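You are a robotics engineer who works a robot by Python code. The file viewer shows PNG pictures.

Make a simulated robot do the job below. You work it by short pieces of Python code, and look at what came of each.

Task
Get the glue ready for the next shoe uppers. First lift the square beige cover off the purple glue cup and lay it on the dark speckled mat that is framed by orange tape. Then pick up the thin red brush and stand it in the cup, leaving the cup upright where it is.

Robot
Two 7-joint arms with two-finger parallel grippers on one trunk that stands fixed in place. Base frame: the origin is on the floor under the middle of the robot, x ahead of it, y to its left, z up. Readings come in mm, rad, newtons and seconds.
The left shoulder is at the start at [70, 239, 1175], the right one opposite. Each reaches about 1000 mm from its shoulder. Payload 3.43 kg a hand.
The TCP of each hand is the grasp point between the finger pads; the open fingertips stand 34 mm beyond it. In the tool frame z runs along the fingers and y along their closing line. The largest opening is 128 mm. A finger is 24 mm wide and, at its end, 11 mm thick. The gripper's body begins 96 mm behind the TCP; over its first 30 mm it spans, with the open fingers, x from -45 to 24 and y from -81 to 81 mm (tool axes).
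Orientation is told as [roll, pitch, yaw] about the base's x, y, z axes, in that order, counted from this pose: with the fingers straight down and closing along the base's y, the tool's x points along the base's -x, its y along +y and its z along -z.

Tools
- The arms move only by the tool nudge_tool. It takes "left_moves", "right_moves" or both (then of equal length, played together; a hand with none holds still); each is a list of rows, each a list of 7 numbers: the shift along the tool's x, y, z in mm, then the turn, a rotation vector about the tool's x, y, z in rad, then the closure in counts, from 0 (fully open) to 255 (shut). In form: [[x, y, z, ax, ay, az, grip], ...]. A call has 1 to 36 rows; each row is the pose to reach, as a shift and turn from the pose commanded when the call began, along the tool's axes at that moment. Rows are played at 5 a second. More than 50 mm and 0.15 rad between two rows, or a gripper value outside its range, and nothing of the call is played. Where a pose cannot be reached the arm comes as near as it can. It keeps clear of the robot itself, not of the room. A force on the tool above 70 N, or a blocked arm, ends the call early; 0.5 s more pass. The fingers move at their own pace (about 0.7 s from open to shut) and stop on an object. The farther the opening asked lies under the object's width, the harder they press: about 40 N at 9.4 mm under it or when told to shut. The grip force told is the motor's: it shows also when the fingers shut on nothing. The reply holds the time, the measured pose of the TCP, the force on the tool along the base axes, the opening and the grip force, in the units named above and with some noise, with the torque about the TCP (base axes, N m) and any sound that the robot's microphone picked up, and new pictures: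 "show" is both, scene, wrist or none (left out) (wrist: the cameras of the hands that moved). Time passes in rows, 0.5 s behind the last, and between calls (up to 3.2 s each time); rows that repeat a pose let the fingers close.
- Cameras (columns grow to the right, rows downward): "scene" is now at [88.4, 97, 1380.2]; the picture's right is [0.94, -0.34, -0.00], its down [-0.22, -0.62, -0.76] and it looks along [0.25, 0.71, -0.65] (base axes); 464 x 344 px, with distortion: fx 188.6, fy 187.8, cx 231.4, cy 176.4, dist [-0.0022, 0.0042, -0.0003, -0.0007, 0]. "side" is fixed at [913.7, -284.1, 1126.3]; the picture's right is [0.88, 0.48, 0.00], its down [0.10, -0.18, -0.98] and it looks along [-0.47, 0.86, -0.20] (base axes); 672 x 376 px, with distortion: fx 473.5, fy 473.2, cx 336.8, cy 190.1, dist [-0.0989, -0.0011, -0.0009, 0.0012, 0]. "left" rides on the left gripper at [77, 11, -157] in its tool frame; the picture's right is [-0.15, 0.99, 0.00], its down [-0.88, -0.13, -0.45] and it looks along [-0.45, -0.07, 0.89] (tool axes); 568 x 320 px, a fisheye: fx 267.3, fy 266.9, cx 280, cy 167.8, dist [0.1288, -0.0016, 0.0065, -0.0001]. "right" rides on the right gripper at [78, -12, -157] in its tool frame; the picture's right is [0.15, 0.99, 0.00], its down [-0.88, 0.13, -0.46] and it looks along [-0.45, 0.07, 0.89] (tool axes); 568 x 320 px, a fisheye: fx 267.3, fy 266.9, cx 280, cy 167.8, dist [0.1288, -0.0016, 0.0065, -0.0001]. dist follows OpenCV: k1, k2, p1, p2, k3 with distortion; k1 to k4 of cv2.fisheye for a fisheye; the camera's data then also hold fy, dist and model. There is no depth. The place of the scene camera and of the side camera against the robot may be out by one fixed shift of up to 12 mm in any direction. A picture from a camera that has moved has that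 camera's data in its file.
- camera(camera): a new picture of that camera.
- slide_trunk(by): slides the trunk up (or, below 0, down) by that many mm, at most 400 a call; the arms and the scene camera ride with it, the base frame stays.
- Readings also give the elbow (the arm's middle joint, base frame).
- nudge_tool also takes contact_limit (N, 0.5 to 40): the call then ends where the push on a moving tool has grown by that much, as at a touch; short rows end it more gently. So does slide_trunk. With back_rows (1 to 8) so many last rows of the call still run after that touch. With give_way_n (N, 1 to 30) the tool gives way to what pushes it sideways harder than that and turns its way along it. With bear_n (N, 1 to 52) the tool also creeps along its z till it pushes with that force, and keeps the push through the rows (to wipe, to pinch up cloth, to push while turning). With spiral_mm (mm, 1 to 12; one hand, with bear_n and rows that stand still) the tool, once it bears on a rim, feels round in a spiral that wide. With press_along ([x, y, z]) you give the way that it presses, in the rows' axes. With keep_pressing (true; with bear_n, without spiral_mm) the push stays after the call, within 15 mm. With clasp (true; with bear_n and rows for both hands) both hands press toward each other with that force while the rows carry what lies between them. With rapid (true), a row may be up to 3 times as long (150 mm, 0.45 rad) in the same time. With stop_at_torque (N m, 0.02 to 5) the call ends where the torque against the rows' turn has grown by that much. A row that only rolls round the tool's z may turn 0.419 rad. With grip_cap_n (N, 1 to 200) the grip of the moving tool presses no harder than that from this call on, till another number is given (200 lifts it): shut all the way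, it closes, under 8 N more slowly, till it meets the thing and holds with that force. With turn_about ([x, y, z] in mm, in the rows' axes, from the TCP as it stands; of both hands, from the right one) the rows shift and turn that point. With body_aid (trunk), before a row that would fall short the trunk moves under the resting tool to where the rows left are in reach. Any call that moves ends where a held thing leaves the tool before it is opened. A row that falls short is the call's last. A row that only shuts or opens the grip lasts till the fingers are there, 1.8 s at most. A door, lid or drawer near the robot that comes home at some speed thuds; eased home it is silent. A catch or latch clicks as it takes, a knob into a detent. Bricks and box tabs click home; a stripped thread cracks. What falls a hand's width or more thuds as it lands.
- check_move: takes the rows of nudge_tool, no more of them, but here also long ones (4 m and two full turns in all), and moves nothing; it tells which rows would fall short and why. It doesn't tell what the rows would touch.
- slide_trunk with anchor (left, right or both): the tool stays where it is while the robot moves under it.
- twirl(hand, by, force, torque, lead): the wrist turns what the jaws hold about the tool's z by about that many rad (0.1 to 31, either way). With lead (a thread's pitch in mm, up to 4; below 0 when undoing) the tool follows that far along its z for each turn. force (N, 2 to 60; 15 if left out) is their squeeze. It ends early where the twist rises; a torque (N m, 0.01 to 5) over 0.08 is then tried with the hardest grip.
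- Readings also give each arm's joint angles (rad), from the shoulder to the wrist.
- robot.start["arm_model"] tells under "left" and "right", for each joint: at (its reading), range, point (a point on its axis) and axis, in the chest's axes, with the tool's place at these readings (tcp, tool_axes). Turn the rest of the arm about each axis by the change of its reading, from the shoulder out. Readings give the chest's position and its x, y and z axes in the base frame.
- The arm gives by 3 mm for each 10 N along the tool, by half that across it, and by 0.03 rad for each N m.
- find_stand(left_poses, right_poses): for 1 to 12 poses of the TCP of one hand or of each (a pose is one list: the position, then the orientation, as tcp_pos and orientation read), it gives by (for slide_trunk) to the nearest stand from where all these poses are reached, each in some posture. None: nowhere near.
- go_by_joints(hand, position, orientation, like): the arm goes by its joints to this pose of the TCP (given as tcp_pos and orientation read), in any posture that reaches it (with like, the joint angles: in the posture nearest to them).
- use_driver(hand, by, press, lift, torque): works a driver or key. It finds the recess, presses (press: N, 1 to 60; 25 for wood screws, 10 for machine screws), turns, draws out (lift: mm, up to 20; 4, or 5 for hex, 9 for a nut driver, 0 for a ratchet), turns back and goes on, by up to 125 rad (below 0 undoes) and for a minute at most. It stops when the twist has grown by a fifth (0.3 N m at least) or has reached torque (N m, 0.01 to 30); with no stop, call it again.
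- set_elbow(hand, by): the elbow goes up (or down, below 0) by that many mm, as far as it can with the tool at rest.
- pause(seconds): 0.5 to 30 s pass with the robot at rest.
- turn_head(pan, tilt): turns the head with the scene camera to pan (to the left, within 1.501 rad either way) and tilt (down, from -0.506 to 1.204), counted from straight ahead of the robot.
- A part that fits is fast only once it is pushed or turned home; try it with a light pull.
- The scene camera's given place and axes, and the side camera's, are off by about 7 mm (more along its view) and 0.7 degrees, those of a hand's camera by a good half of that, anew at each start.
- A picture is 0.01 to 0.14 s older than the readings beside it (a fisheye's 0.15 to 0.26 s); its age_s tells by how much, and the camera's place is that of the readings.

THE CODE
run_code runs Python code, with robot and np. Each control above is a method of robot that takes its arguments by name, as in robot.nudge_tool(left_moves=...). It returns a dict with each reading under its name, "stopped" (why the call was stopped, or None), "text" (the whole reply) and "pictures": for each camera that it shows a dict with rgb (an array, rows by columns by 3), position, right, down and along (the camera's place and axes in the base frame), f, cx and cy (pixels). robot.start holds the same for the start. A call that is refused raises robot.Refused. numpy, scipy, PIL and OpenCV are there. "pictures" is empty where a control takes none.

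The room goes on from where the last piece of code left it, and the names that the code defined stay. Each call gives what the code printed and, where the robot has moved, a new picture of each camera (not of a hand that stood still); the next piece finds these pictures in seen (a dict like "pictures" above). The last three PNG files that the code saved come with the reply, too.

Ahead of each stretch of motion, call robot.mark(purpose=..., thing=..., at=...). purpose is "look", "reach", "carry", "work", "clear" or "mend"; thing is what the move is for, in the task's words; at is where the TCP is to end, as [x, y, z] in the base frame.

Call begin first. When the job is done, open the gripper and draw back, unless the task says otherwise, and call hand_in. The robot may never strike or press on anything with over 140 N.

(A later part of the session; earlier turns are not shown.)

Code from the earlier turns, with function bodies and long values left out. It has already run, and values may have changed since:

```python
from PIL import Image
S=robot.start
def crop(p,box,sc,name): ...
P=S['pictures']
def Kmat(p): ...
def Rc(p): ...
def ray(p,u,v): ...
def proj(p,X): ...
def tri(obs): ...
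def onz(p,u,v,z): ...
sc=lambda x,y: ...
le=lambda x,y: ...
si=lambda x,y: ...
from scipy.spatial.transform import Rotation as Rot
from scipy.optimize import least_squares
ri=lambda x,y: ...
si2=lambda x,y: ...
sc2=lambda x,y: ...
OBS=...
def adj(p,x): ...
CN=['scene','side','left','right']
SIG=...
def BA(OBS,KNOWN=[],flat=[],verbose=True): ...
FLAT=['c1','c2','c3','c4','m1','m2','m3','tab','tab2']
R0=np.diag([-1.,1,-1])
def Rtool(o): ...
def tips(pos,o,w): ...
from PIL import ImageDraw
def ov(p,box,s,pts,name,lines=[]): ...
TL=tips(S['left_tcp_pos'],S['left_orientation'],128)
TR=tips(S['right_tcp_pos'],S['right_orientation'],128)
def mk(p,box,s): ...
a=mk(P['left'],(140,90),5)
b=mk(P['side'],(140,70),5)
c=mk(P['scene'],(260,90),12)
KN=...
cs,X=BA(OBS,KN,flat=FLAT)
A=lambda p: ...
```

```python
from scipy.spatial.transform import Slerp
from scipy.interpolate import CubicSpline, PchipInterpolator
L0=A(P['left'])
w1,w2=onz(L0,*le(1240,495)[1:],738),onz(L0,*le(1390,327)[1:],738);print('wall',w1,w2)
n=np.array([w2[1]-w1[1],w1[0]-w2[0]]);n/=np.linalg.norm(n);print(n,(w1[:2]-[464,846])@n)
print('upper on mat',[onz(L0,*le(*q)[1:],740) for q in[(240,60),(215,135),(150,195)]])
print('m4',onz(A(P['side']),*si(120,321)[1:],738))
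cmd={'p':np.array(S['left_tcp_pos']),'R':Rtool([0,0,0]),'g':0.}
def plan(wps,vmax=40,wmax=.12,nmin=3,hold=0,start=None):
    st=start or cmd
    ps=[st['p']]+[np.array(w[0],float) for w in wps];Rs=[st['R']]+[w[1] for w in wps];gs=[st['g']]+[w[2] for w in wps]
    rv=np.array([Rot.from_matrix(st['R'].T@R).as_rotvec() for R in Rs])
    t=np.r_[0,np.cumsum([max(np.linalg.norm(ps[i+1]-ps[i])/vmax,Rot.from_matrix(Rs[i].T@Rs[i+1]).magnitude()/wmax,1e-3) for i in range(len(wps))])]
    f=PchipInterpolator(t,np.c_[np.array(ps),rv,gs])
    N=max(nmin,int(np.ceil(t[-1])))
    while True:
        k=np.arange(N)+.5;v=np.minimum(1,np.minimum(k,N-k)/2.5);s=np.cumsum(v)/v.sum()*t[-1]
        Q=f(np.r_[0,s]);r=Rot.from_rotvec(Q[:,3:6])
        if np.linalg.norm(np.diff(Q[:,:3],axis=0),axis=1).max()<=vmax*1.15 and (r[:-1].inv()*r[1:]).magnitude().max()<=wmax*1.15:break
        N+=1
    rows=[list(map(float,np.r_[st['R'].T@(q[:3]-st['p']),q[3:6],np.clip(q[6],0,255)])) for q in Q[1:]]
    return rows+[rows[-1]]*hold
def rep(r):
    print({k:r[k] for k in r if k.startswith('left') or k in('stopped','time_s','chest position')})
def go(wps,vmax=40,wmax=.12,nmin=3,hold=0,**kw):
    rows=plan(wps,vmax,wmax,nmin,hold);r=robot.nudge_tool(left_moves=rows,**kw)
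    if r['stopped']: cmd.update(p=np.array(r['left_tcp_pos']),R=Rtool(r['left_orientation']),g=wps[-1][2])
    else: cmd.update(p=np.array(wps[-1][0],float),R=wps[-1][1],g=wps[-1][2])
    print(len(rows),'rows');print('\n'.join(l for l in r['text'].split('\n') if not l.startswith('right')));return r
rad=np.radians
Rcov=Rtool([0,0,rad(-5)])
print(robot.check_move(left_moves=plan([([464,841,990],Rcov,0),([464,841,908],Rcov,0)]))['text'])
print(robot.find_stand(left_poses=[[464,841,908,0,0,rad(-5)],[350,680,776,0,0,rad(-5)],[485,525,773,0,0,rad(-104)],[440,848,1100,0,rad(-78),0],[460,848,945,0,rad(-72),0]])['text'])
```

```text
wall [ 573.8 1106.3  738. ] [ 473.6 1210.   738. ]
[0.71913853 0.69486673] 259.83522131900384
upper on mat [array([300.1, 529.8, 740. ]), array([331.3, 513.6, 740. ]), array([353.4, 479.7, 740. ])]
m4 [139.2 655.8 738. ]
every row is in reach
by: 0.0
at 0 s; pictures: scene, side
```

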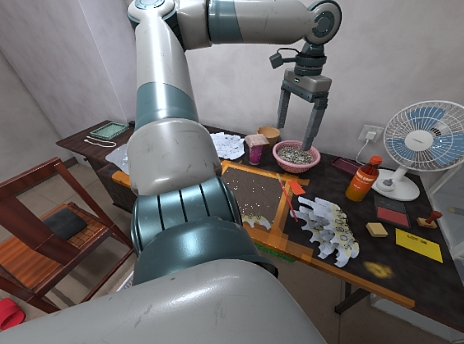

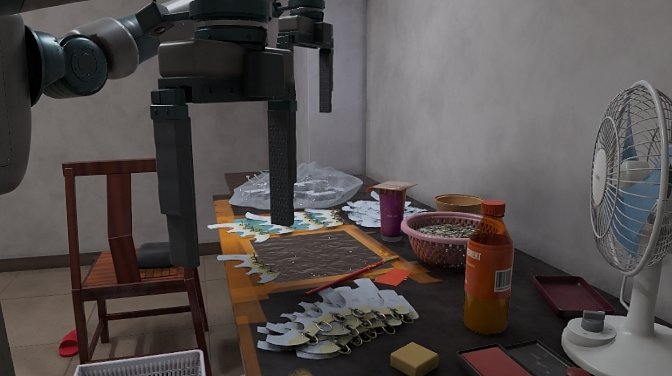

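```python
robot.mark(purpose="reach",thing="square beige cover",at=[464,841,908])
r=go([([452,770,1020],Rtool([0,0,rad(-4)]),0),([464,841,955],Rcov,0)])
def snap():
    D={}
    for k in('scene','side','left'):
        D[k]=robot.camera(camera=k)['pictures'][k];D[k]['name']=k
    return D
P1=snap();r1=r
T1=tips(r['left_tcp_pos'],r['left_orientation'],128)
cov=np.array([X['A'],X['B'],[415.2,893.5,870.9],X['D']])
ov(A(P1['left']),(140,40,440,260),4,np.r_[cov,T1],'a.png')
ov(A(P1['side']),(340,130,450,250),9,np.r_[cov,T1],'b.png')
ov(A(P1['scene']),(220,90,300,180),10,np.r_[cov,T1],'c.png')
```

```text
11 rows
time_s: 3.5
left_tcp_pos: [463.4, 839.6, 955.9]
left_orientation: [-0.001, 0.001, -0.082]
left_wrist_force: [-0.1, -0.3, -0.1]
left_ft_torque: [0.01, -0.01, -0.02]
left_grip_width: 127.9
left_gripper_force: 0.0
left_joint angles: [-0.726, 1.906, 0.225, 0.934, 2.101, -1.318, -0.628]
left_elbow: [191.5, 643.7, 1259.9]
left joints allow a turn about the tool's z of: [2.269, -3.84]
trunk travel left (down, up): [-655.0, 285.0]
chest position: [4.6, 3.7, 1172.9]
chest axes: [[1.0, 0.0, -0.0037], [0.0, 1.0, -0.0027], [0.0037, 0.0027, 1.0]]
head pan, tilt: [1.227, 0.71]
at 3 s; pictures: scene, left, side, a.png, b.png, c.png
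```

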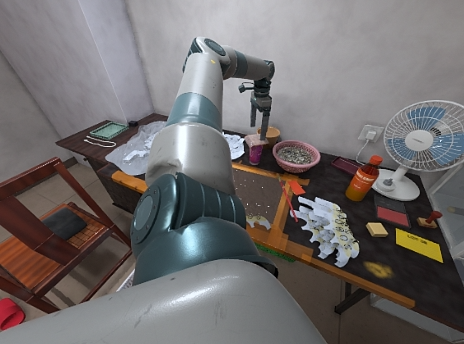

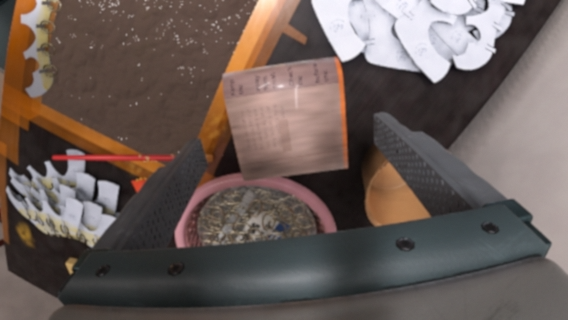

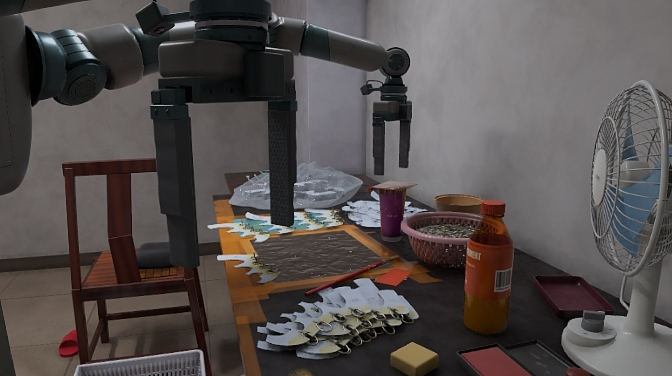

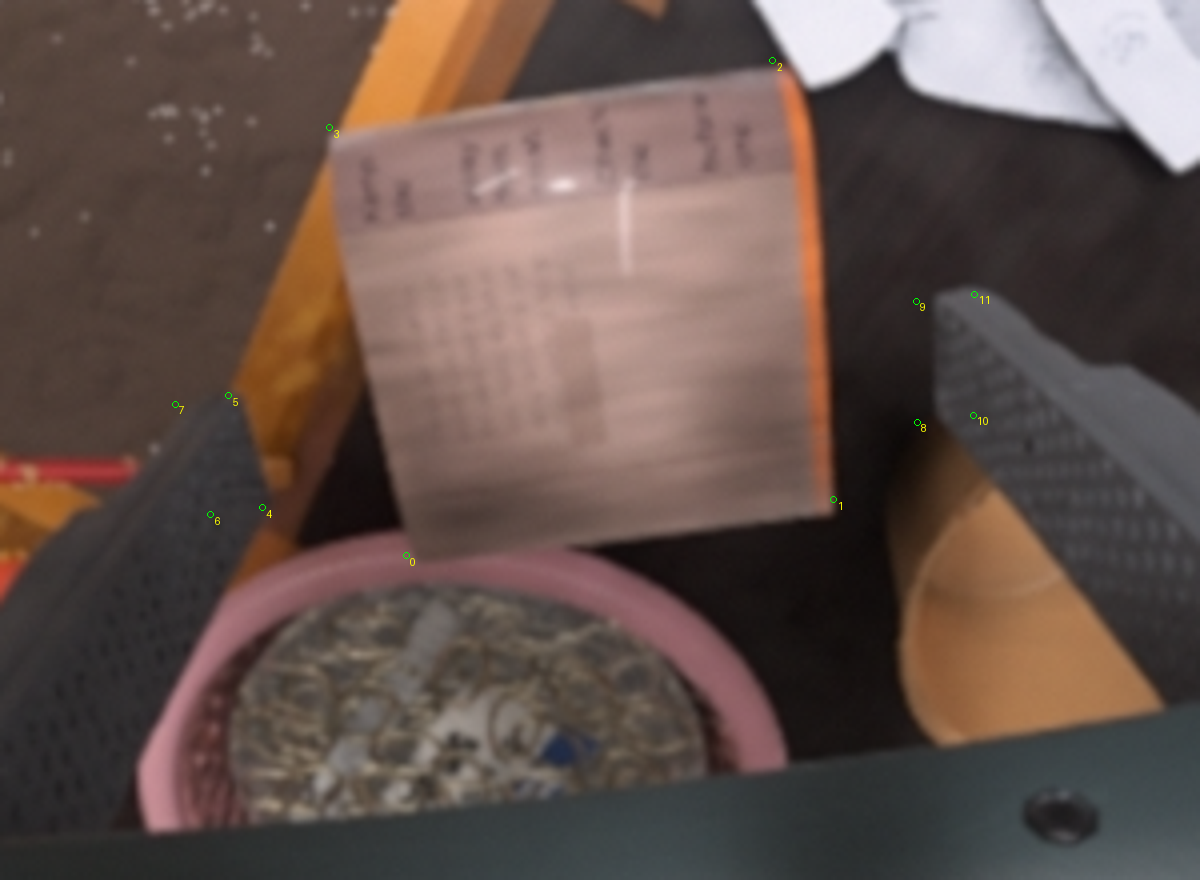

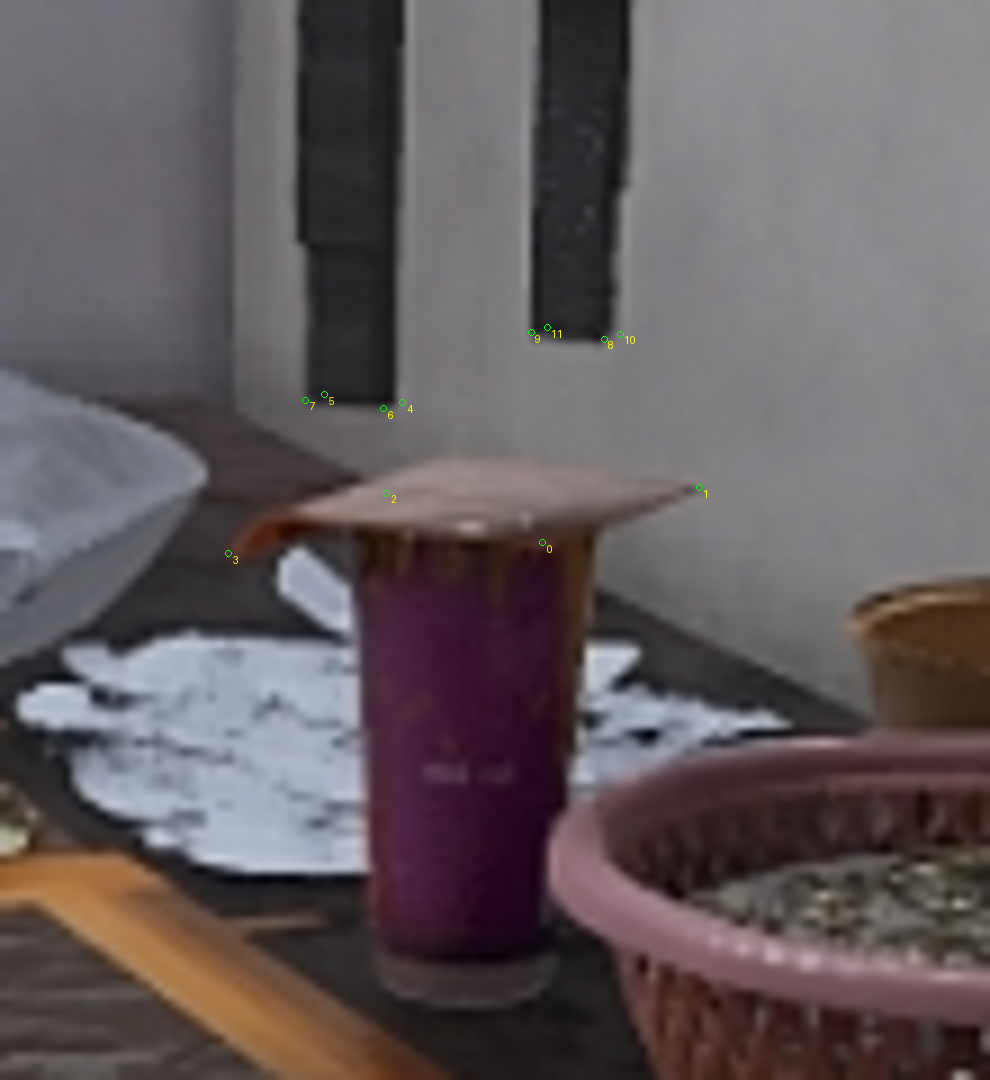

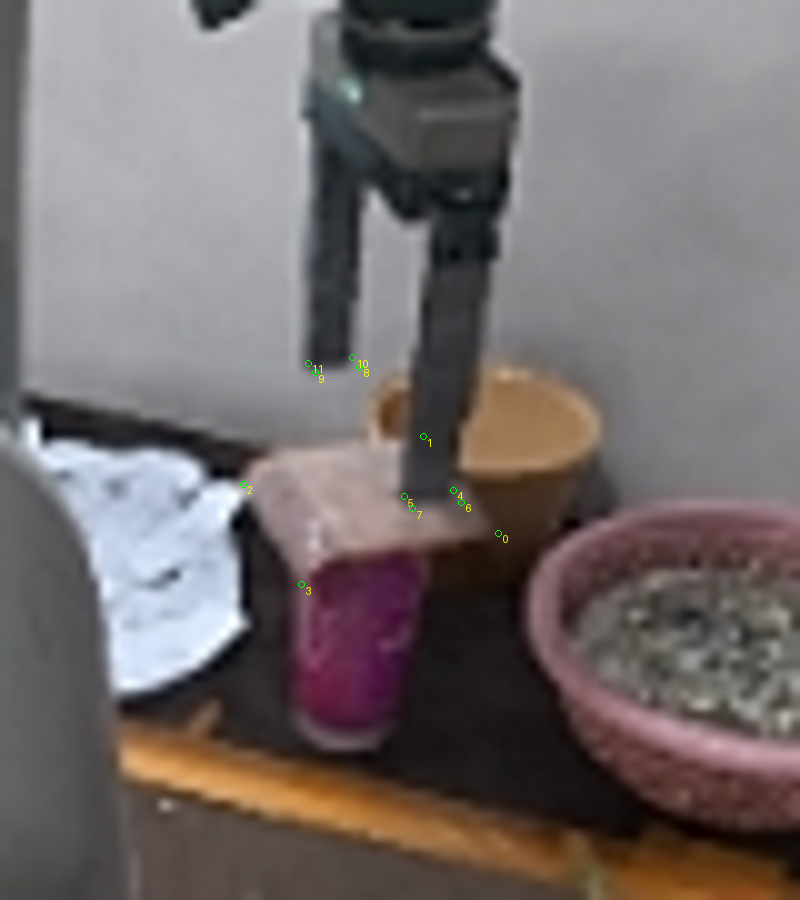

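```python
a1=mk(P1['left'],(140,40),4);b1=mk(P1['side'],(340,130),9);c1=mk(P1['scene'],(220,90),10)
OBS['A'].append(a1(412,566));OBS['B'].append(a1(833,513));OBS['D'].append(a1(330,136));OBS['C']=[sc2(170,335),le(1168,280),a1(790,66)]
OBS['tab'].append(a1(662,10));OBS['bend'].append((P1['left'],52.5,157.5))
KN+=[(b1(307,399),T1[3],.5),(b1(398,402),T1[0],.5),(b1(532,336),T1[5],.5),(b1(605,342),T1[4],.5)]
cs,X=BA(OBS,KN,flat=FLAT)
cov=np.array([X[k] for k in'ABCD']);print(cov.mean(0))
for i in range(4):
    d=cov[(i+1)%4]-cov[i];print(np.linalg.norm(d[:2]).round(1),np.degrees(np.arctan2(d[1],d[0])).round(1))
print([onz(A(P1['left']),*a1(*q)[1:],884) for q in[(412,566),(833,513),(815,170),(338,235),(370,380),(825,340)]])
```

```text
scene [-11.9  13.4   4.9] [-0.48 -0.5  -0.54]
side [1.3 2.6 6.9] [-0.14  0.09  0.22]
left [-3.9 -0.1 10.3] [-0.32 -0.17  0.26]
right [ 3.2  2.3 -2.4] [-0.13  0.48  0.29]
bend [460.7 426.  745.5] [1.3 1.6 1.2] [0.6, 0.2, 0.3, 0.4, 0.3]
ferr [518.7 658.2 744.6] [1.3 1.8 1.5] [0.5, 0.2, 0.2]
btip [535.4 717.4 740.5] [1.7 3.5 1.9] [0.0, 0.0]
c1 [541.5 556.2 738.8] [1.4 1.7 1.2] [0.1, 0.4, 1.1, 0.5]
c2 [592.3 555.8 739.2] [1.3 1.7 1.2] [0.2, 0.1, 0.2, 0.4]
c3 [594.2 643.1 739.5] [1.3 1.8 1.3] [1.0, 0.3, 0.4, 0.1]
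c4 [552.4 646.7 739.6] [1.3 1.8 1.3] [0.6, 0.4, 0.2, 0.7]
m1 [316.9 852.6 739.1] [1.4 2.3 1.3] [0.1, 0.1, 0.1]
m2 [547.6 653.2 738.9] [1.3 1.8 1.2] [0.1, 0.4, 0.8, 0.6]
m3 [365.8 455.8 738.9] [1.5 1.7 1.3] [0.2, 0.2]
A [507.5 788.  884.2] [1.  1.4 1.1] [0.5, 0.3, 0.5, 0.2]
B [516.6 888.5 883.8] [1.1 1.5 1.3] [0.3, 0.3, 0.4, 0.2]
D [408.5 797.1 869.9] [1.  1.5 1.2] [0.6, 0.5, 0.7, 0.1]
tab [404.2 882.  739. ] [1.2 1.7 1.2] [0.4, 0.5, 1.1, 0.6]
tab2 [665.8 629.3 738.7] [1.4 1.9 1.3] [0.0, 0.1, 0.3]
C [416.7 895.8 871. ] [1.1 1.6 1.9] [0.3, 0.3, 0.2]
known side [0.  0.2]
known side [ 0. -0.]
known side [-0.5 -0.2]
known side [ 0.1 -0.2]
known side [ 2.1 -0.4]
known side [0.5 0.2]
known side [ 0.3 -0.1]
known scene [ 0.6 -0.1]
known scene [-0.4  0. ]
known scene [-0.8 -0.1]
known scene [0.4 0.1]
known scene [-0.4  0.1]
known left [-2.   1.7]
known left [-1.7  2.6]
known left [-0.7  2.9]
known left [-0.4  4.2]
known side [-0.3  0.3]
known side [0.4 0.2]
known side [-0.3 -0.2]
known side [-0.2 -0.1]
[462.31924116 842.34640413 877.25642073]
101.0 84.9
100.1 175.9
99.0 -94.7
99.5 -5.3
[array([507.8, 788. , 884. ]), array([516.6, 888.4, 884. ]), array([436.8, 895.1, 884. ]), array([427.5, 795.9, 884. ]), array([460.2, 792.8, 884. ]), array([473.8, 891.9, 884. ])]
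at 3 s; pictures: none, as the robot has not moved
```

```python
robot.mark(purpose="reach",thing="square beige cover",at=[464,843,908.5])
r=go([([464,843,908.5],Rcov,20)],vmax=18,nmin=4)
if not r['stopped']:
    r=go([([464,843,908.5],Rcov,255)],nmin=1,hold=1,grip_cap_n=7)
P2=snap()
ov(A(P2['side']),(340,130,450,250),9,cov,'b.png')
```

```text
4 rows
time_s: 4.6
left_tcp_pos: [464.5, 841.3, 908.9]
left_orientation: [-0.003, 0.002, -0.084]
left_wrist_force: [0.7, -0.2, 0.1]
left_ft_torque: [0.0, 0.0, 0.03]
left_grip_width: 118.9
left_gripper_force: 0.0
left_joint angles: [-0.871, 1.899, 0.272, 0.92, 2.145, -1.234, -0.649]
left_elbow: [205.9, 642.1, 1244.0]
left joints allow a turn about the tool's z of: [2.269, -3.84]
trunk travel left (down, up): [-655.0, 285.0]
chest position: [4.8, 3.7, 1172.9]
chest axes: [[1.0, 0.0, -0.0039], [0.0, 1.0, -0.0027], [0.0039, 0.0027, 1.0]]
head pan, tilt: [1.227, 0.71]
2 rows
time_s: 6.6
left_tcp_pos: [464.4, 840.9, 908.6]
left_orientation: [0.0, 0.004, -0.086]
left_wrist_force: [-0.7, -0.4, -0.6]
left_mean force: [-0.16, -0.12, 0.15]
left_ft_torque: [-0.02, -0.01, -0.02]
left_grip_width: 99.2
left_gripper_force: 9.5
left_joint angles: [-0.864, 1.897, 0.269, 0.929, 2.136, -1.23, -0.644]
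left_elbow: [201.0, 641.7, 1241.7]
left joints allow a turn about the tool's z of: [2.269, -3.84]
trunk travel left (down, up): [-655.0, 285.0]
chest position: [4.7, 3.7, 1172.9]
chest axes: [[1.0, 0.0, -0.0038], [0.0, 1.0, -0.0027], [0.0038, 0.0027, 1.0]]
head pan, tilt: [1.227, 0.71]
at 7 s; pictures: scene, left, side, b.png
```

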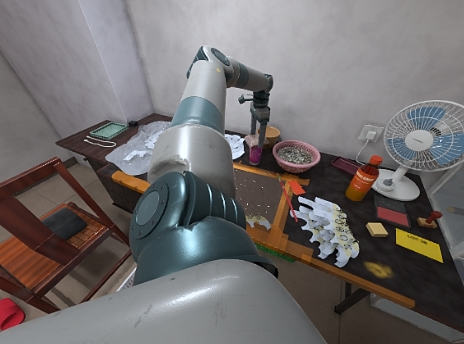

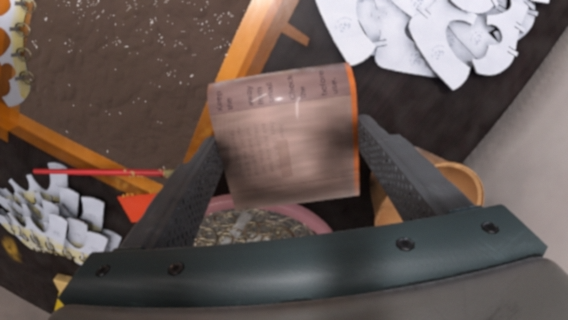

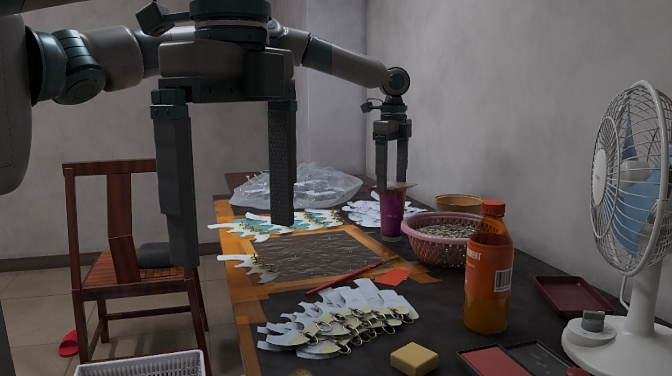

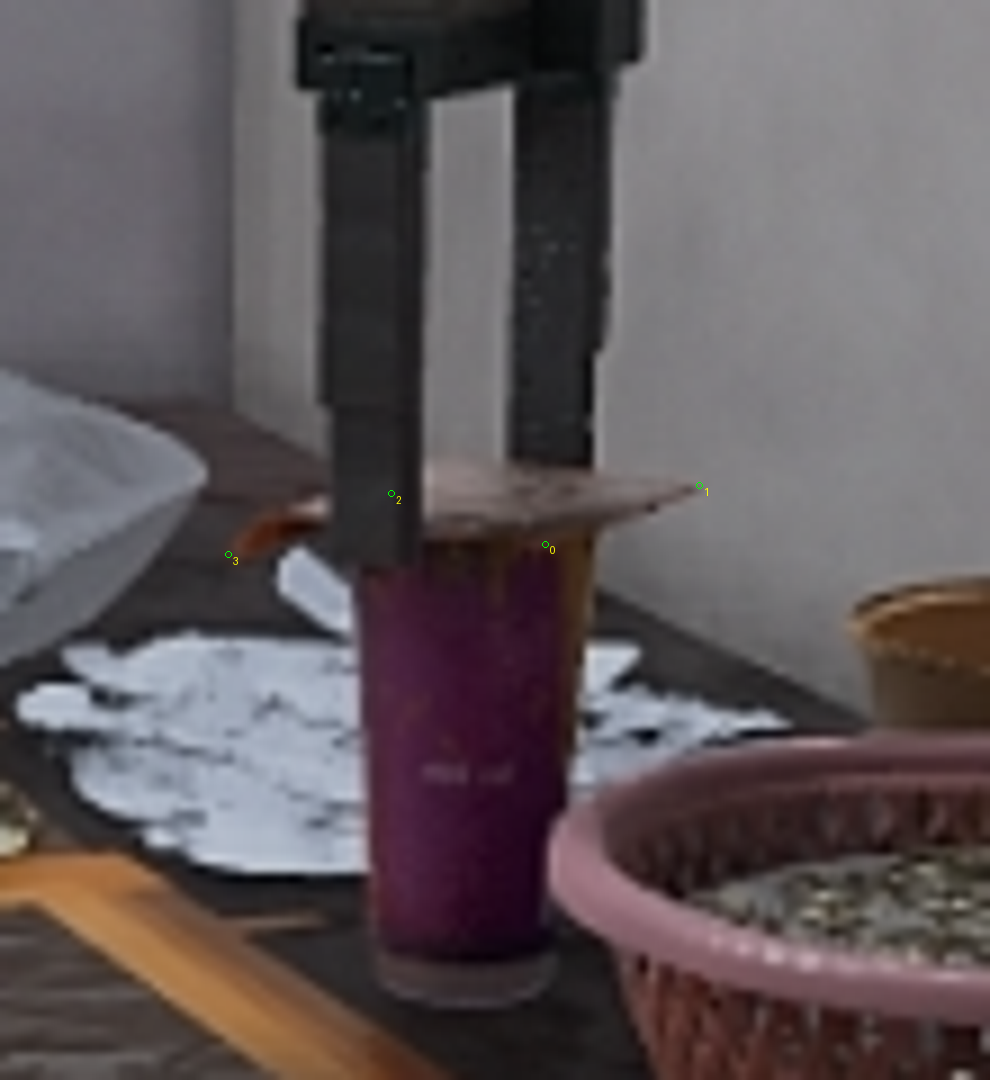

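```python
robot.mark(purpose="carry",thing="square beige cover",at=[350,672,778])
r=go([([464,843,935],Rcov,255),([458,834,960],Rcov,255)],vmax=15,nmin=4)
P3=snap()
ov(A(P3['side']),(340,130,450,250),9,[],'b.png')
ov(A(P3['scene']),(220,100,300,180),12,[],'c.png')
```

```text
6 rows
time_s: 8.3
left_tcp_pos: [458.6, 832.5, 959.9]
left_orientation: [0.0, 0.004, -0.086]
left_wrist_force: [0.0, -0.4, 0.6]
left_ft_torque: [-0.02, 0.04, 0.01]
left_grip_width: 99.2
left_gripper_force: 9.6
left_joint angles: [-0.637, 1.878, 0.202, 1.0, 2.033, -1.337, -0.581]
left_elbow: [178.0, 646.9, 1263.3]
left joints allow a turn about the tool's z of: [2.443, -3.84]
trunk travel left (down, up): [-655.0, 285.0]
chest position: [4.7, 3.7, 1172.9]
chest axes: [[1.0, 0.0, -0.0039], [0.0, 1.0, -0.0027], [0.0039, 0.0027, 1.0]]
head pan, tilt: [1.227, 0.71]
at 8 s; pictures: scene, left, side, b.png, c.png
```

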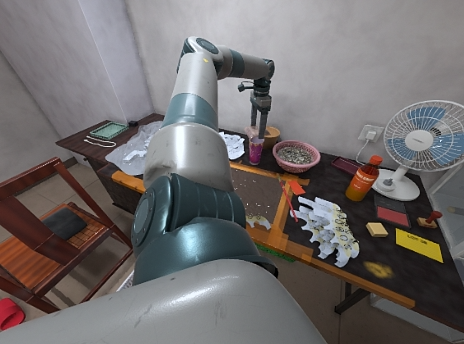

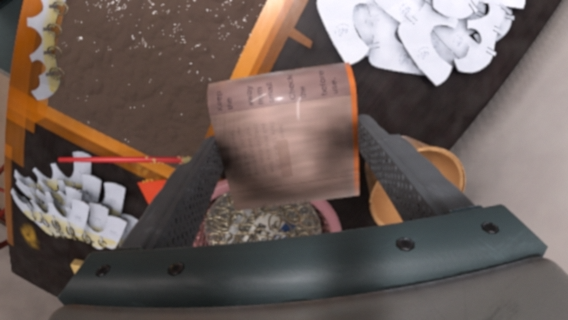

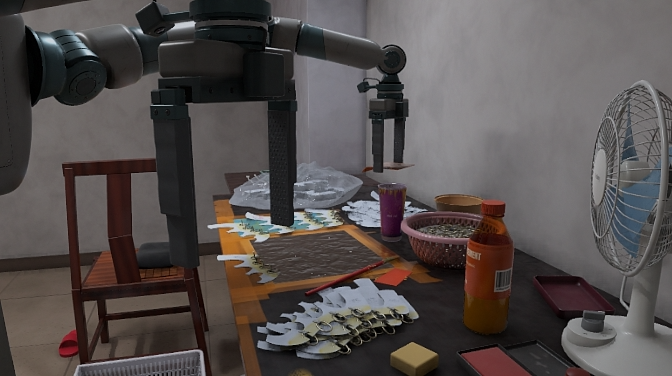

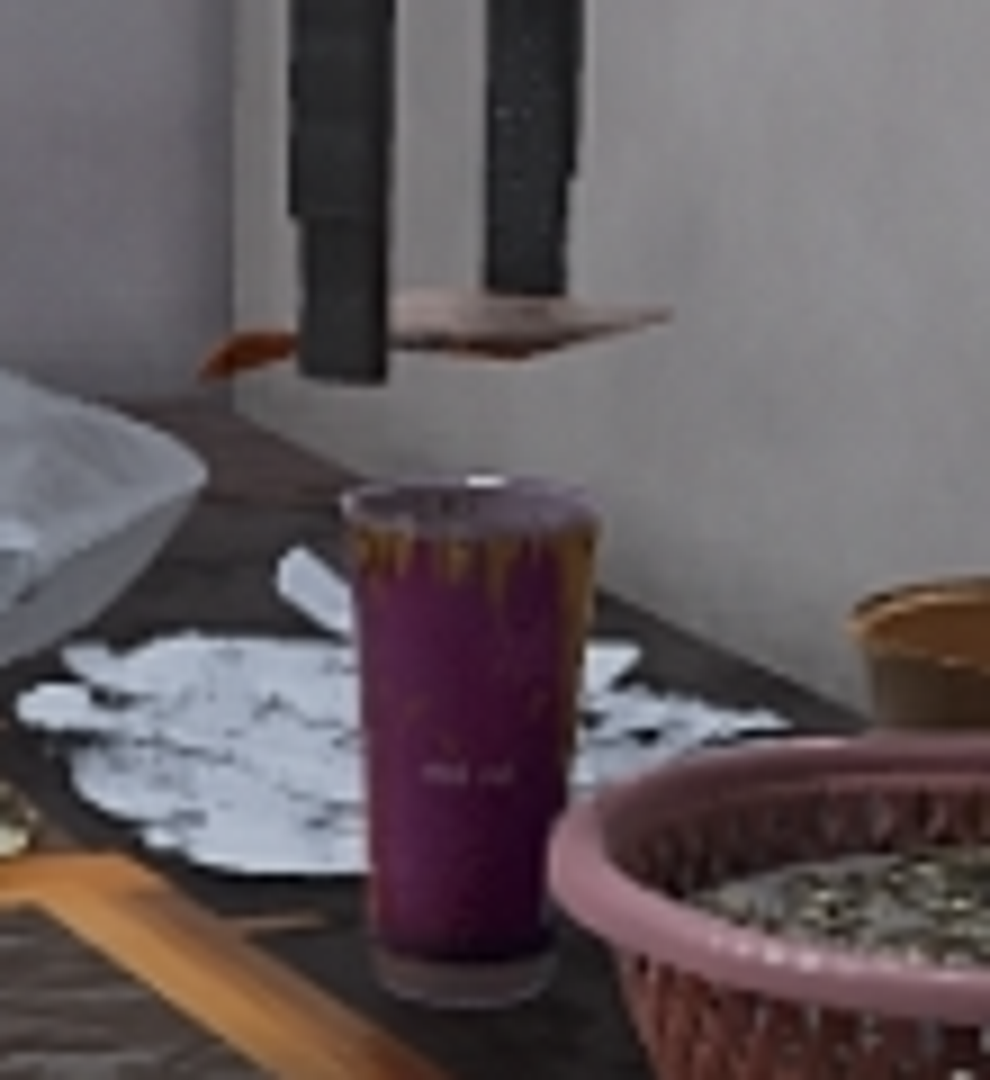

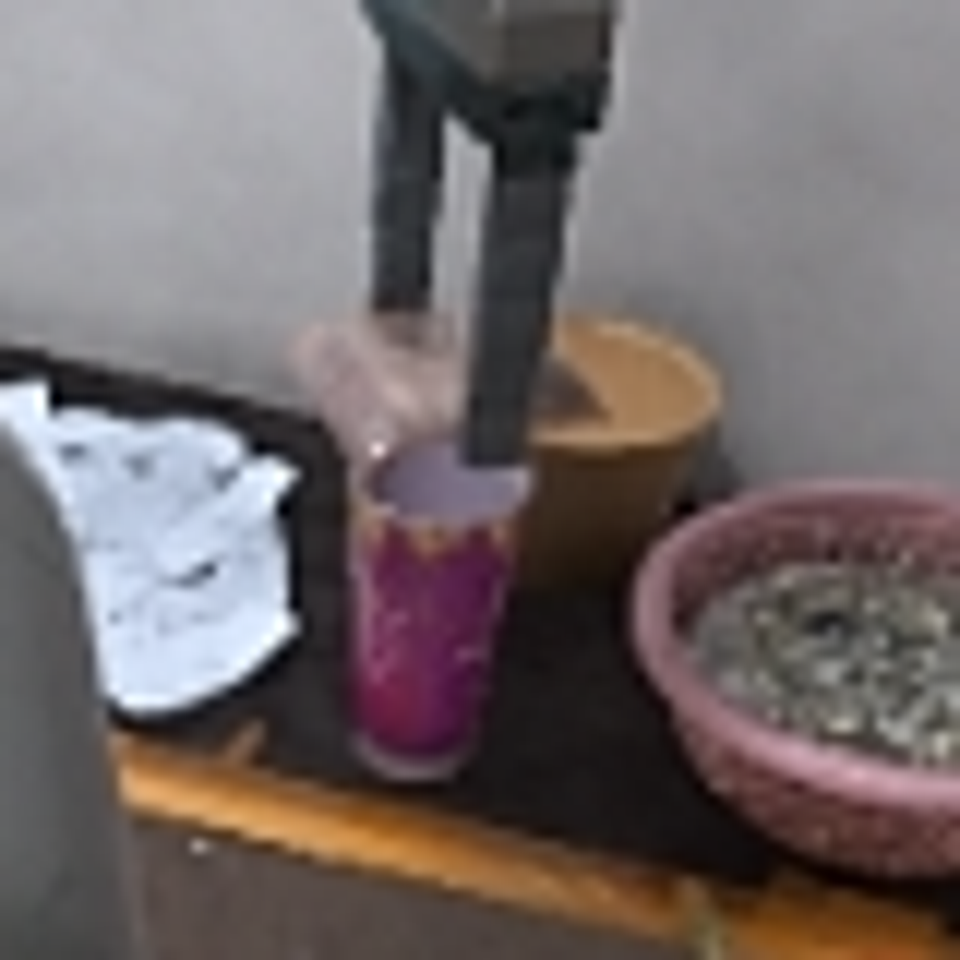

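```python
Rm=Rtool([0,0,rad(-41)])
wp=[([415,765,950],Rtool([0,0,rad(-15)]),255),([358,682,860],Rtool([0,0,rad(-35)]),255),([348,668,790],Rm,255)]
ck=robot.check_move(left_moves=plan(wp))['text'];print(ck)
if 'every row' in ck:
    r=go(wp)
    if not r['stopped']: r=go([([348,668,775],Rm,255)],vmax=3,contact_limit=3)
P4=snap()
ov(A(P4['side']),(260,200,370,290),9,tips(r['left_tcp_pos'],r['left_orientation'],99),'b.png')
```

```text
every row is in reach
10 rows
time_s: 11.7
left_tcp_pos: [348.8, 664.2, 790.7]
left_orientation: [-0.003, 0.005, -0.709]
left_wrist_force: [-0.6, -0.3, 1.0]
left_ft_torque: [-0.01, -0.02, 0.02]
left_grip_width: 99.2
left_gripper_force: 9.0
left_joint angles: [0.164, 1.772, -0.824, 1.822, 1.623, -0.892, -0.578]
left_elbow: [80.4, 662.8, 1241.0]
left joints allow a turn about the tool's z of: [2.269, -3.491]
trunk travel left (down, up): [-655.0, 285.0]
chest position: [4.2, 3.4, 1173.4]
chest axes: [[1.0, 0.0, -0.0034], [0.0, 1.0, -0.0025], [0.0034, 0.0025, 1.0]]
head pan, tilt: [1.227, 0.71]
7 rows
time_s: 13.7
left_tcp_pos: [348.7, 665.8, 778.8]
left_orientation: [-0.001, 0.005, -0.709]
left_wrist_force: [0.0, 0.0, 0.2]
left_ft_torque: [0.02, 0.0, 0.03]
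left_grip_width: 99.3
left_gripper_force: 7.6
left_joint angles: [0.155, 1.752, -0.831, 1.806, 1.604, -0.883, -0.576]
left_elbow: [85.4, 664.6, 1229.9]
left joints allow a turn about the tool's z of: [2.269, -3.491]
trunk travel left (down, up): [-655.0, 285.0]
chest position: [4.0, 4.2, 1173.7]
chest axes: [[1.0, 0.0001, -0.0033], [-0.0001, 1.0, -0.0025], [0.0033, 0.0025, 1.0]]
head pan, tilt: [1.227, 0.71]
stopped in row 7 (left hand): the force on the tool changed by as much as was asked; the commanded pose now lies on the row's line, as far along as the tool got
at 14 s; pictures: scene, left, side, b.png
```

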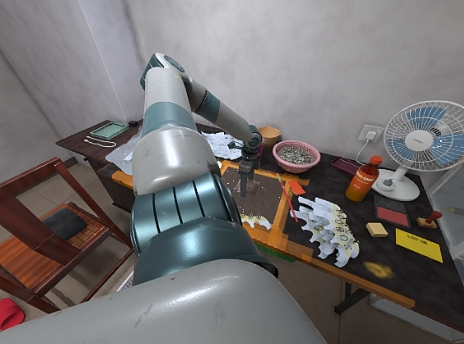

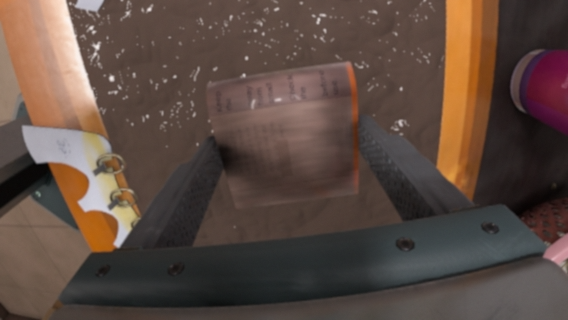

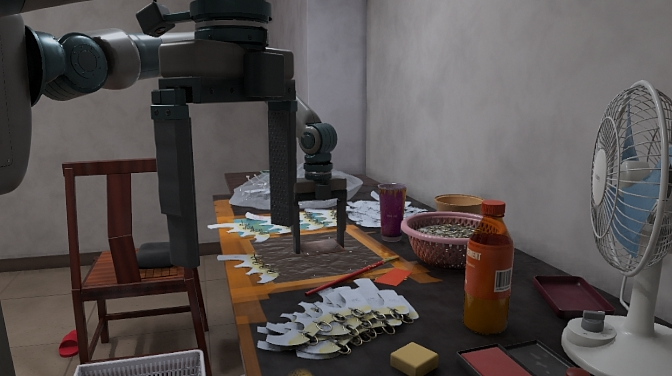

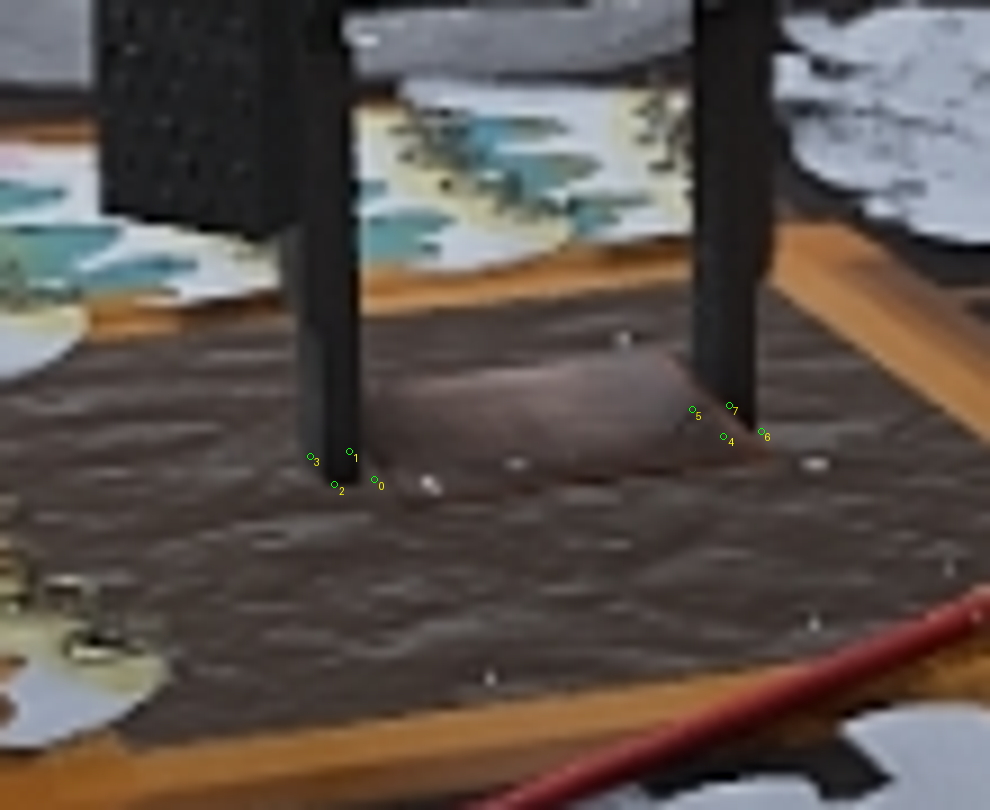

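```python
cmd.update(p=np.array([348,668,778.3]),R=Rm)
robot.mark(purpose="clear",thing="square beige cover",at=[348,668,825])
cmd['g']=15
r=go([([348,668,778.3],Rm,15)],nmin=1)
Rb=Rtool([0,0,rad(-104)])
if r['left_grip_width']>110:
    wp=[([350,666,820],Rm,15),([415,610,855],Rtool([0,0,rad(-70)]),90),([489,540,825],Rb,175)]
    ck=robot.check_move(left_moves=plan(wp))['text'];print(ck)
    if 'every row' in ck:
        robot.mark(purpose="reach",thing="thin red brush",at=[489,540,774])
        r=go(wp,vmax=32)
P5=snap();r5=r
T5=tips(r['left_tcp_pos'],r['left_orientation'],r['left_grip_width'])
br=np.array([X['bend'],X['ferr'],X['btip']]+[X[k] for k in('c1','c2','c3','c4')])
ov(A(P5['left']),(120,0,440,260),4,np.r_[br,T5],'a.png')
ov(A(P5['side']),(280,200,430,310),8,np.r_[br,T5],'b.png')
```

```text
1 rows
time_s: 14.3
left_tcp_pos: [347.5, 667.5, 778.5]
left_orientation: [0.001, -0.003, -0.71]
left_wrist_force: [0.6, 0.2, -0.5]
left_mean force: [-0.2, -0.13, -0.08]
left_ft_torque: [0.0, 0.01, -0.01]
left_grip_width: 120.6
left_gripper_force: 0.1
left_joint angles: [0.157, 1.759, -0.84, 1.808, 1.614, -0.866, -0.585]
left_elbow: [84.1, 664.7, 1234.0]
left joints allow a turn about the tool's z of: [2.269, -3.491]
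trunk travel left (down, up): [-655.0, 285.0]
chest position: [4.0, 4.1, 1173.7]
chest axes: [[1.0, 0.0, -0.0033], [0.0, 1.0, -0.0024], [0.0033, 0.0024, 1.0]]
head pan, tilt: [1.227, 0.71]
every row is in reach
15 rows
time_s: 17.9
left_tcp_pos: [488.9, 538.2, 825.8]
left_orientation: [0.002, -0.003, -1.819]
left_wrist_force: [1.0, 0.2, 0.1]
left_ft_torque: [-0.03, -0.02, 0.0]
left_grip_width: 78.6
left_gripper_force: 0.0
left_joint angles: [0.459, 1.243, -0.487, 1.833, 1.283, -1.635, -1.415]
left_elbow: [163.1, 638.2, 1051.4]
left joints allow a turn about the tool's z of: [1.571, -4.538]
trunk travel left (down, up): [-655.0, 285.0]
chest position: [4.4, 3.8, 1173.7]
chest axes: [[1.0, -0.0001, -0.0037], [0.0001, 1.0, -0.0022], [0.0037, 0.0022, 1.0]]
head pan, tilt: [1.227, 0.71]
at 18 s; pictures: scene, left, side, a.png, b.png
```

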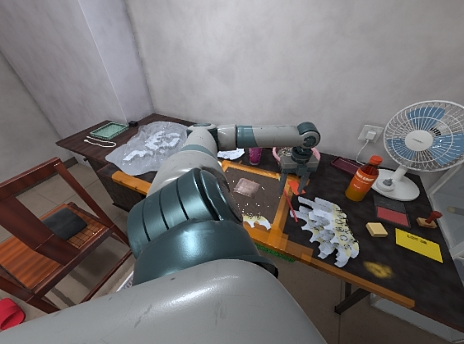

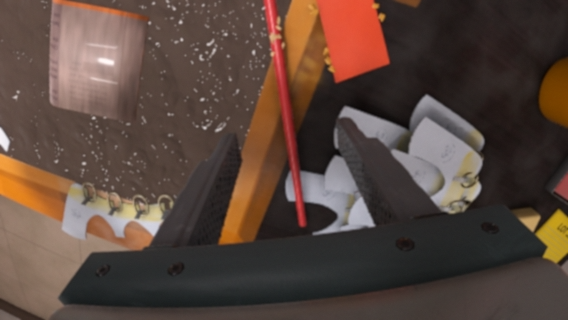

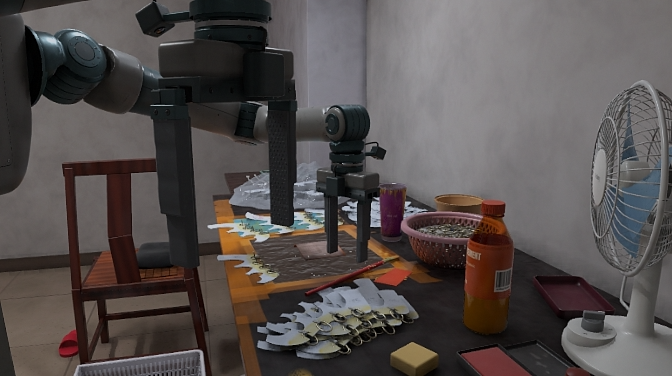

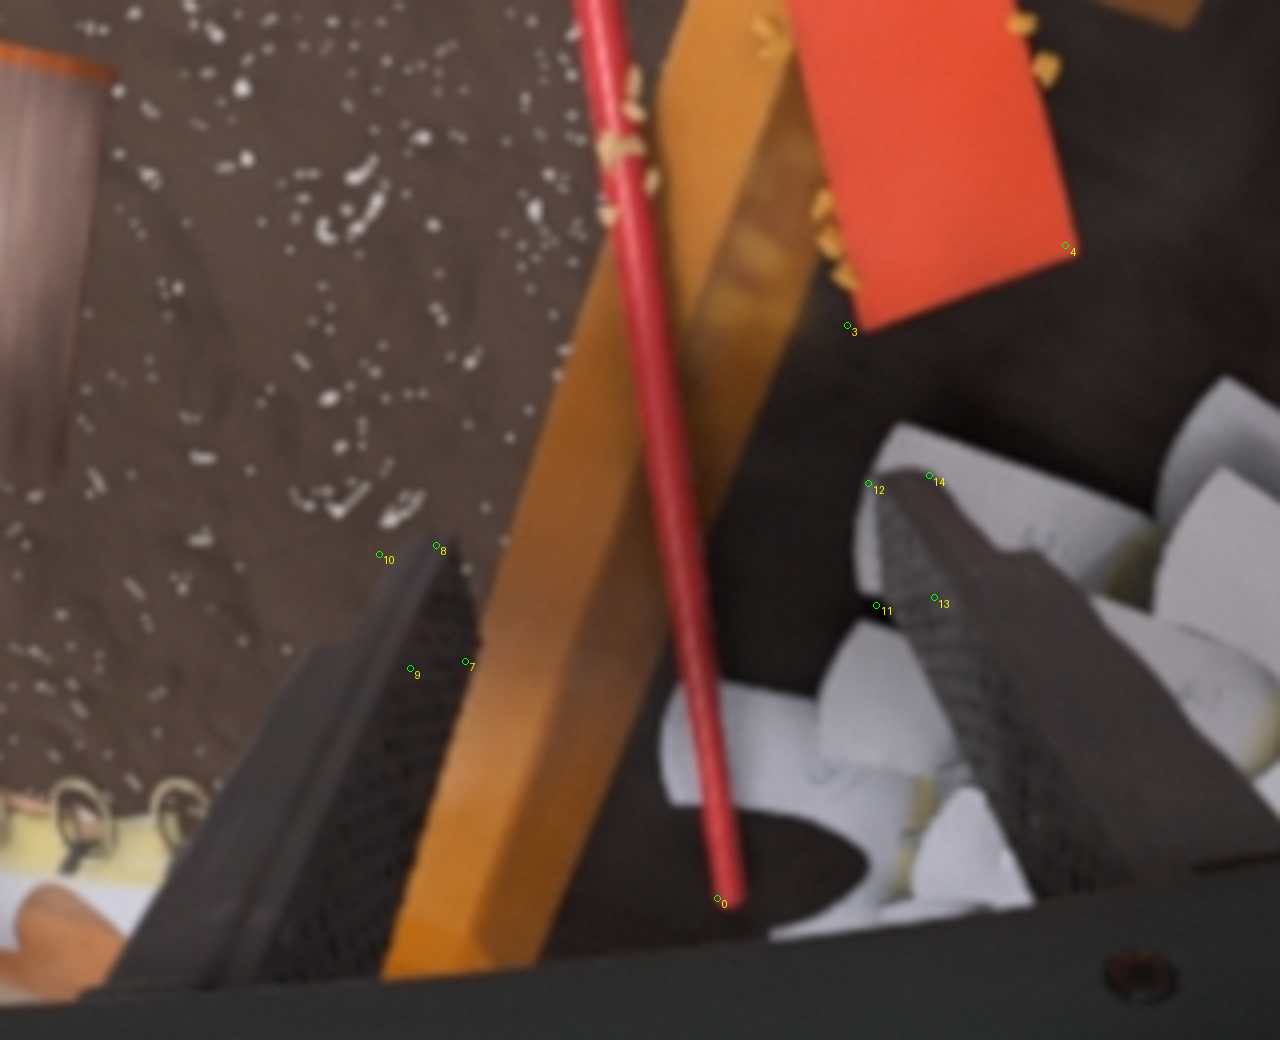

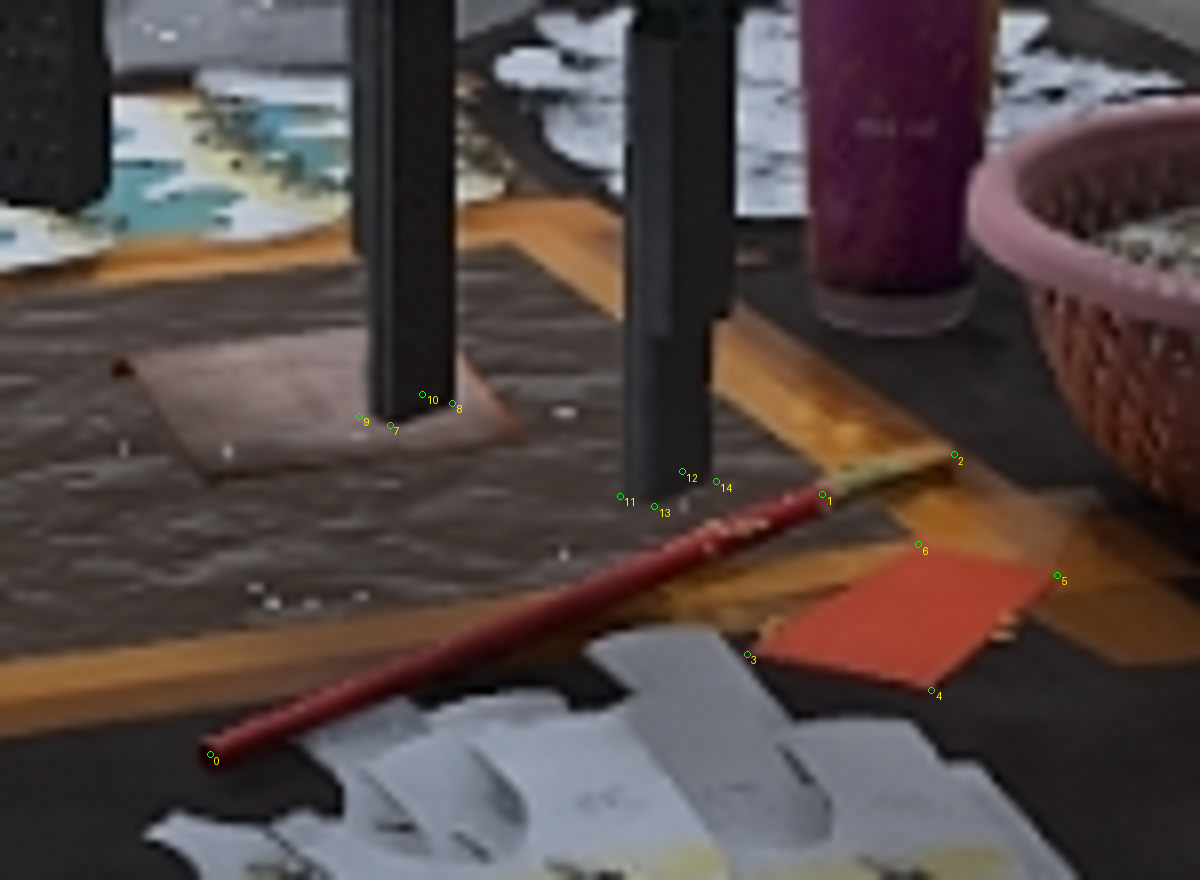

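```python
a5=mk(P5['left'],(120,0),4);b5=mk(P5['side'],(280,200),8)
OBS['c1'].append(a5(865,334));OBS['c2'].append(a5(1080,257));OBS['bend'].append(a5(731,903))
KN+=[(b5(388,425),T5[0],.7),(b5(455,403),T5[1],.7)]
cs,X=BA(OBS,KN,flat=FLAT)
L5=A(P5['left'])
for q in[((577,10),(624,10)),((622,300),(668,300)),((652,500),(698,500)),((683,670),(717,670))]:
    u,v=[onz(L5,*a5(*k)[1:],745) for k in q];print((u+v)/2,np.linalg.norm(u-v))
R5=Rtool(r5['left_orientation'])
for q in[(452,533),(485,640),(872,478),(884,590)]:
    print(R5.T@(onz(L5,*a5(*q)[1:],r5['left_tcp_pos'][2]-34)-r5['left_tcp_pos']))
print('upper tip',tri([(A(p),u,v) for p,u,v in[a5(903,422),b5(712,625)]]),tri([(A(p),u,v) for p,u,v in[a5(860,590),b5(587,650)]]))
b3=mk(P3['side'],(340,130),9);c3=mk(P3['scene'],(220,100),12)
print('rim',tri([(A(p),u,v) for p,u,v in[b3(472,508),c3(447,480)]]))
cupc=np.array([463,843.])
def circ(c,z,rr): t=np.linspace(0,2*np.pi,40);return np.c_[c[0]+rr*np.cos(t),c[1]+rr*np.sin(t),np.full(40,z)]
CL=[circ(cupc,881,37.5),circ(cupc,739,28)]
ov(A(P5['side']),(360,170,430,250),10,[],'a.png',CL)
ov(A(P4['left']),(470,20,568,150),7,[],'b.png',CL)
ov(A(P3['scene']),(235,120,290,172),14,[],'c.png',CL)
```

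```text
scene [-14.   13.2   3.7] [-0.57 -0.3  -0.66]
side [1.9 2.7 6.2] [-0.14  0.05  0.28]
left [-5.7 -0.   9.9] [-0.45 -0.19  0.18]
right [ 2.6  2.3 -2.2] [-0.16  0.45  0.28]
bend [461.5 423.7 746.5] [0.7 0.7 1. ] [0.8, 0.3, 0.4, 0.3, 0.3, 0.1]
ferr [519.2 655.9 745.2] [0.9 1.2 1.4] [0.5, 0.2, 0.2]
btip [535.9 715.  741.1] [1.5 3.1 1.8] [0.0, 0.0]
c1 [542.3 553.7 739.7] [0.7 0.7 1. ] [0.0, 0.4, 1.1, 0.6, 0.1]
c2 [592.6 553.2 740.1] [0.7 0.7 1. ] [0.1, 0.4, 0.3, 0.3, 0.2]
c3 [594.7 640.8 740.2] [0.9 1.2 1.1] [1.0, 0.3, 0.4, 0.1]
c4 [553.  644.4 740.3] [0.9 1.2 1.1] [0.6, 0.4, 0.2, 0.7]
m1 [317.4 849.6 739.8] [1.  1.4 1.2] [0.2, 0.1, 0.1]
m2 [548.1 650.9 739.6] [0.9 1.2 1.1] [0.2, 0.4, 0.8, 0.6]
m3 [366.6 453.5 739.8] [1.  1.  1.1] [0.2, 0.3]
A [507.7 785.9 884.5] [0.8 0.7 1. ] [0.5, 0.3, 0.4, 0.2]
B [516.7 886.7 883.9] [0.9 0.8 1.2] [0.3, 0.3, 0.4, 0.2]
D [408.6 794.9 870.1] [0.6 0.6 1.1] [0.6, 0.5, 0.9, 0.1]
tab [404.4 879.6 739.5] [0.8 0.7 1.1] [0.3, 0.3, 1.0, 0.6]
tab2 [666.3 627.  739.4] [1.1 1.3 1.1] [0.1, 0.2, 0.3]
C [416.6 893.8 870.8] [0.8 0.9 1.8] [0.3, 0.4, 0.2]
known side [0.1 0.3]
known side [0.  0.1]
known side [-0.5 -0.1]
known side [ 0.1 -0.2]
known side [ 2.1 -0.4]
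known side [0.6 0.2]
known side [ 0.4 -0.1]
known scene [ 0.6 -0.1]
known scene [-0.4 -0. ]
known scene [-0.8 -0.1]
known scene [0.3 0.1]
known scene [-0.4  0.1]
known left [0.5 1.3]
known left [0.6 2.2]
known left [1.9 2.1]
known left [2.1 3.4]
known side [-0.2  0.3]
known side [0.5 0.2]
known side [-0.2 -0.3]
known side [-0.1 -0.2]
known side [0.5 0. ]
known side [-0.1  0. ]
[515.45 635.4  745.  ] 9.047098982546856
[501.15 579.05 745.  ] 9.638464608017197
[490.25 535.65 745.  ] 10.269371937952185
[479.7  493.45 745.  ] 8.20792300158819
[ 13.68271935 -38.06866318  33.88303521]
[ -8.45634467 -36.68770031  33.95221466]
[12.86109768 38.066158   34.03776993]
[-9.27929604 39.03481326 34.10612876]
upper tip (array([541.4, 536. , 754. ]), [1.0, 1.0]) (array([521.5, 503.6, 755.4]), [0.2, 0.2])
rim (array([465.2, 839.3, 881.4]), [0.3, 0.3])
at 18 s; pictures: a.png, b.png, c.png
```

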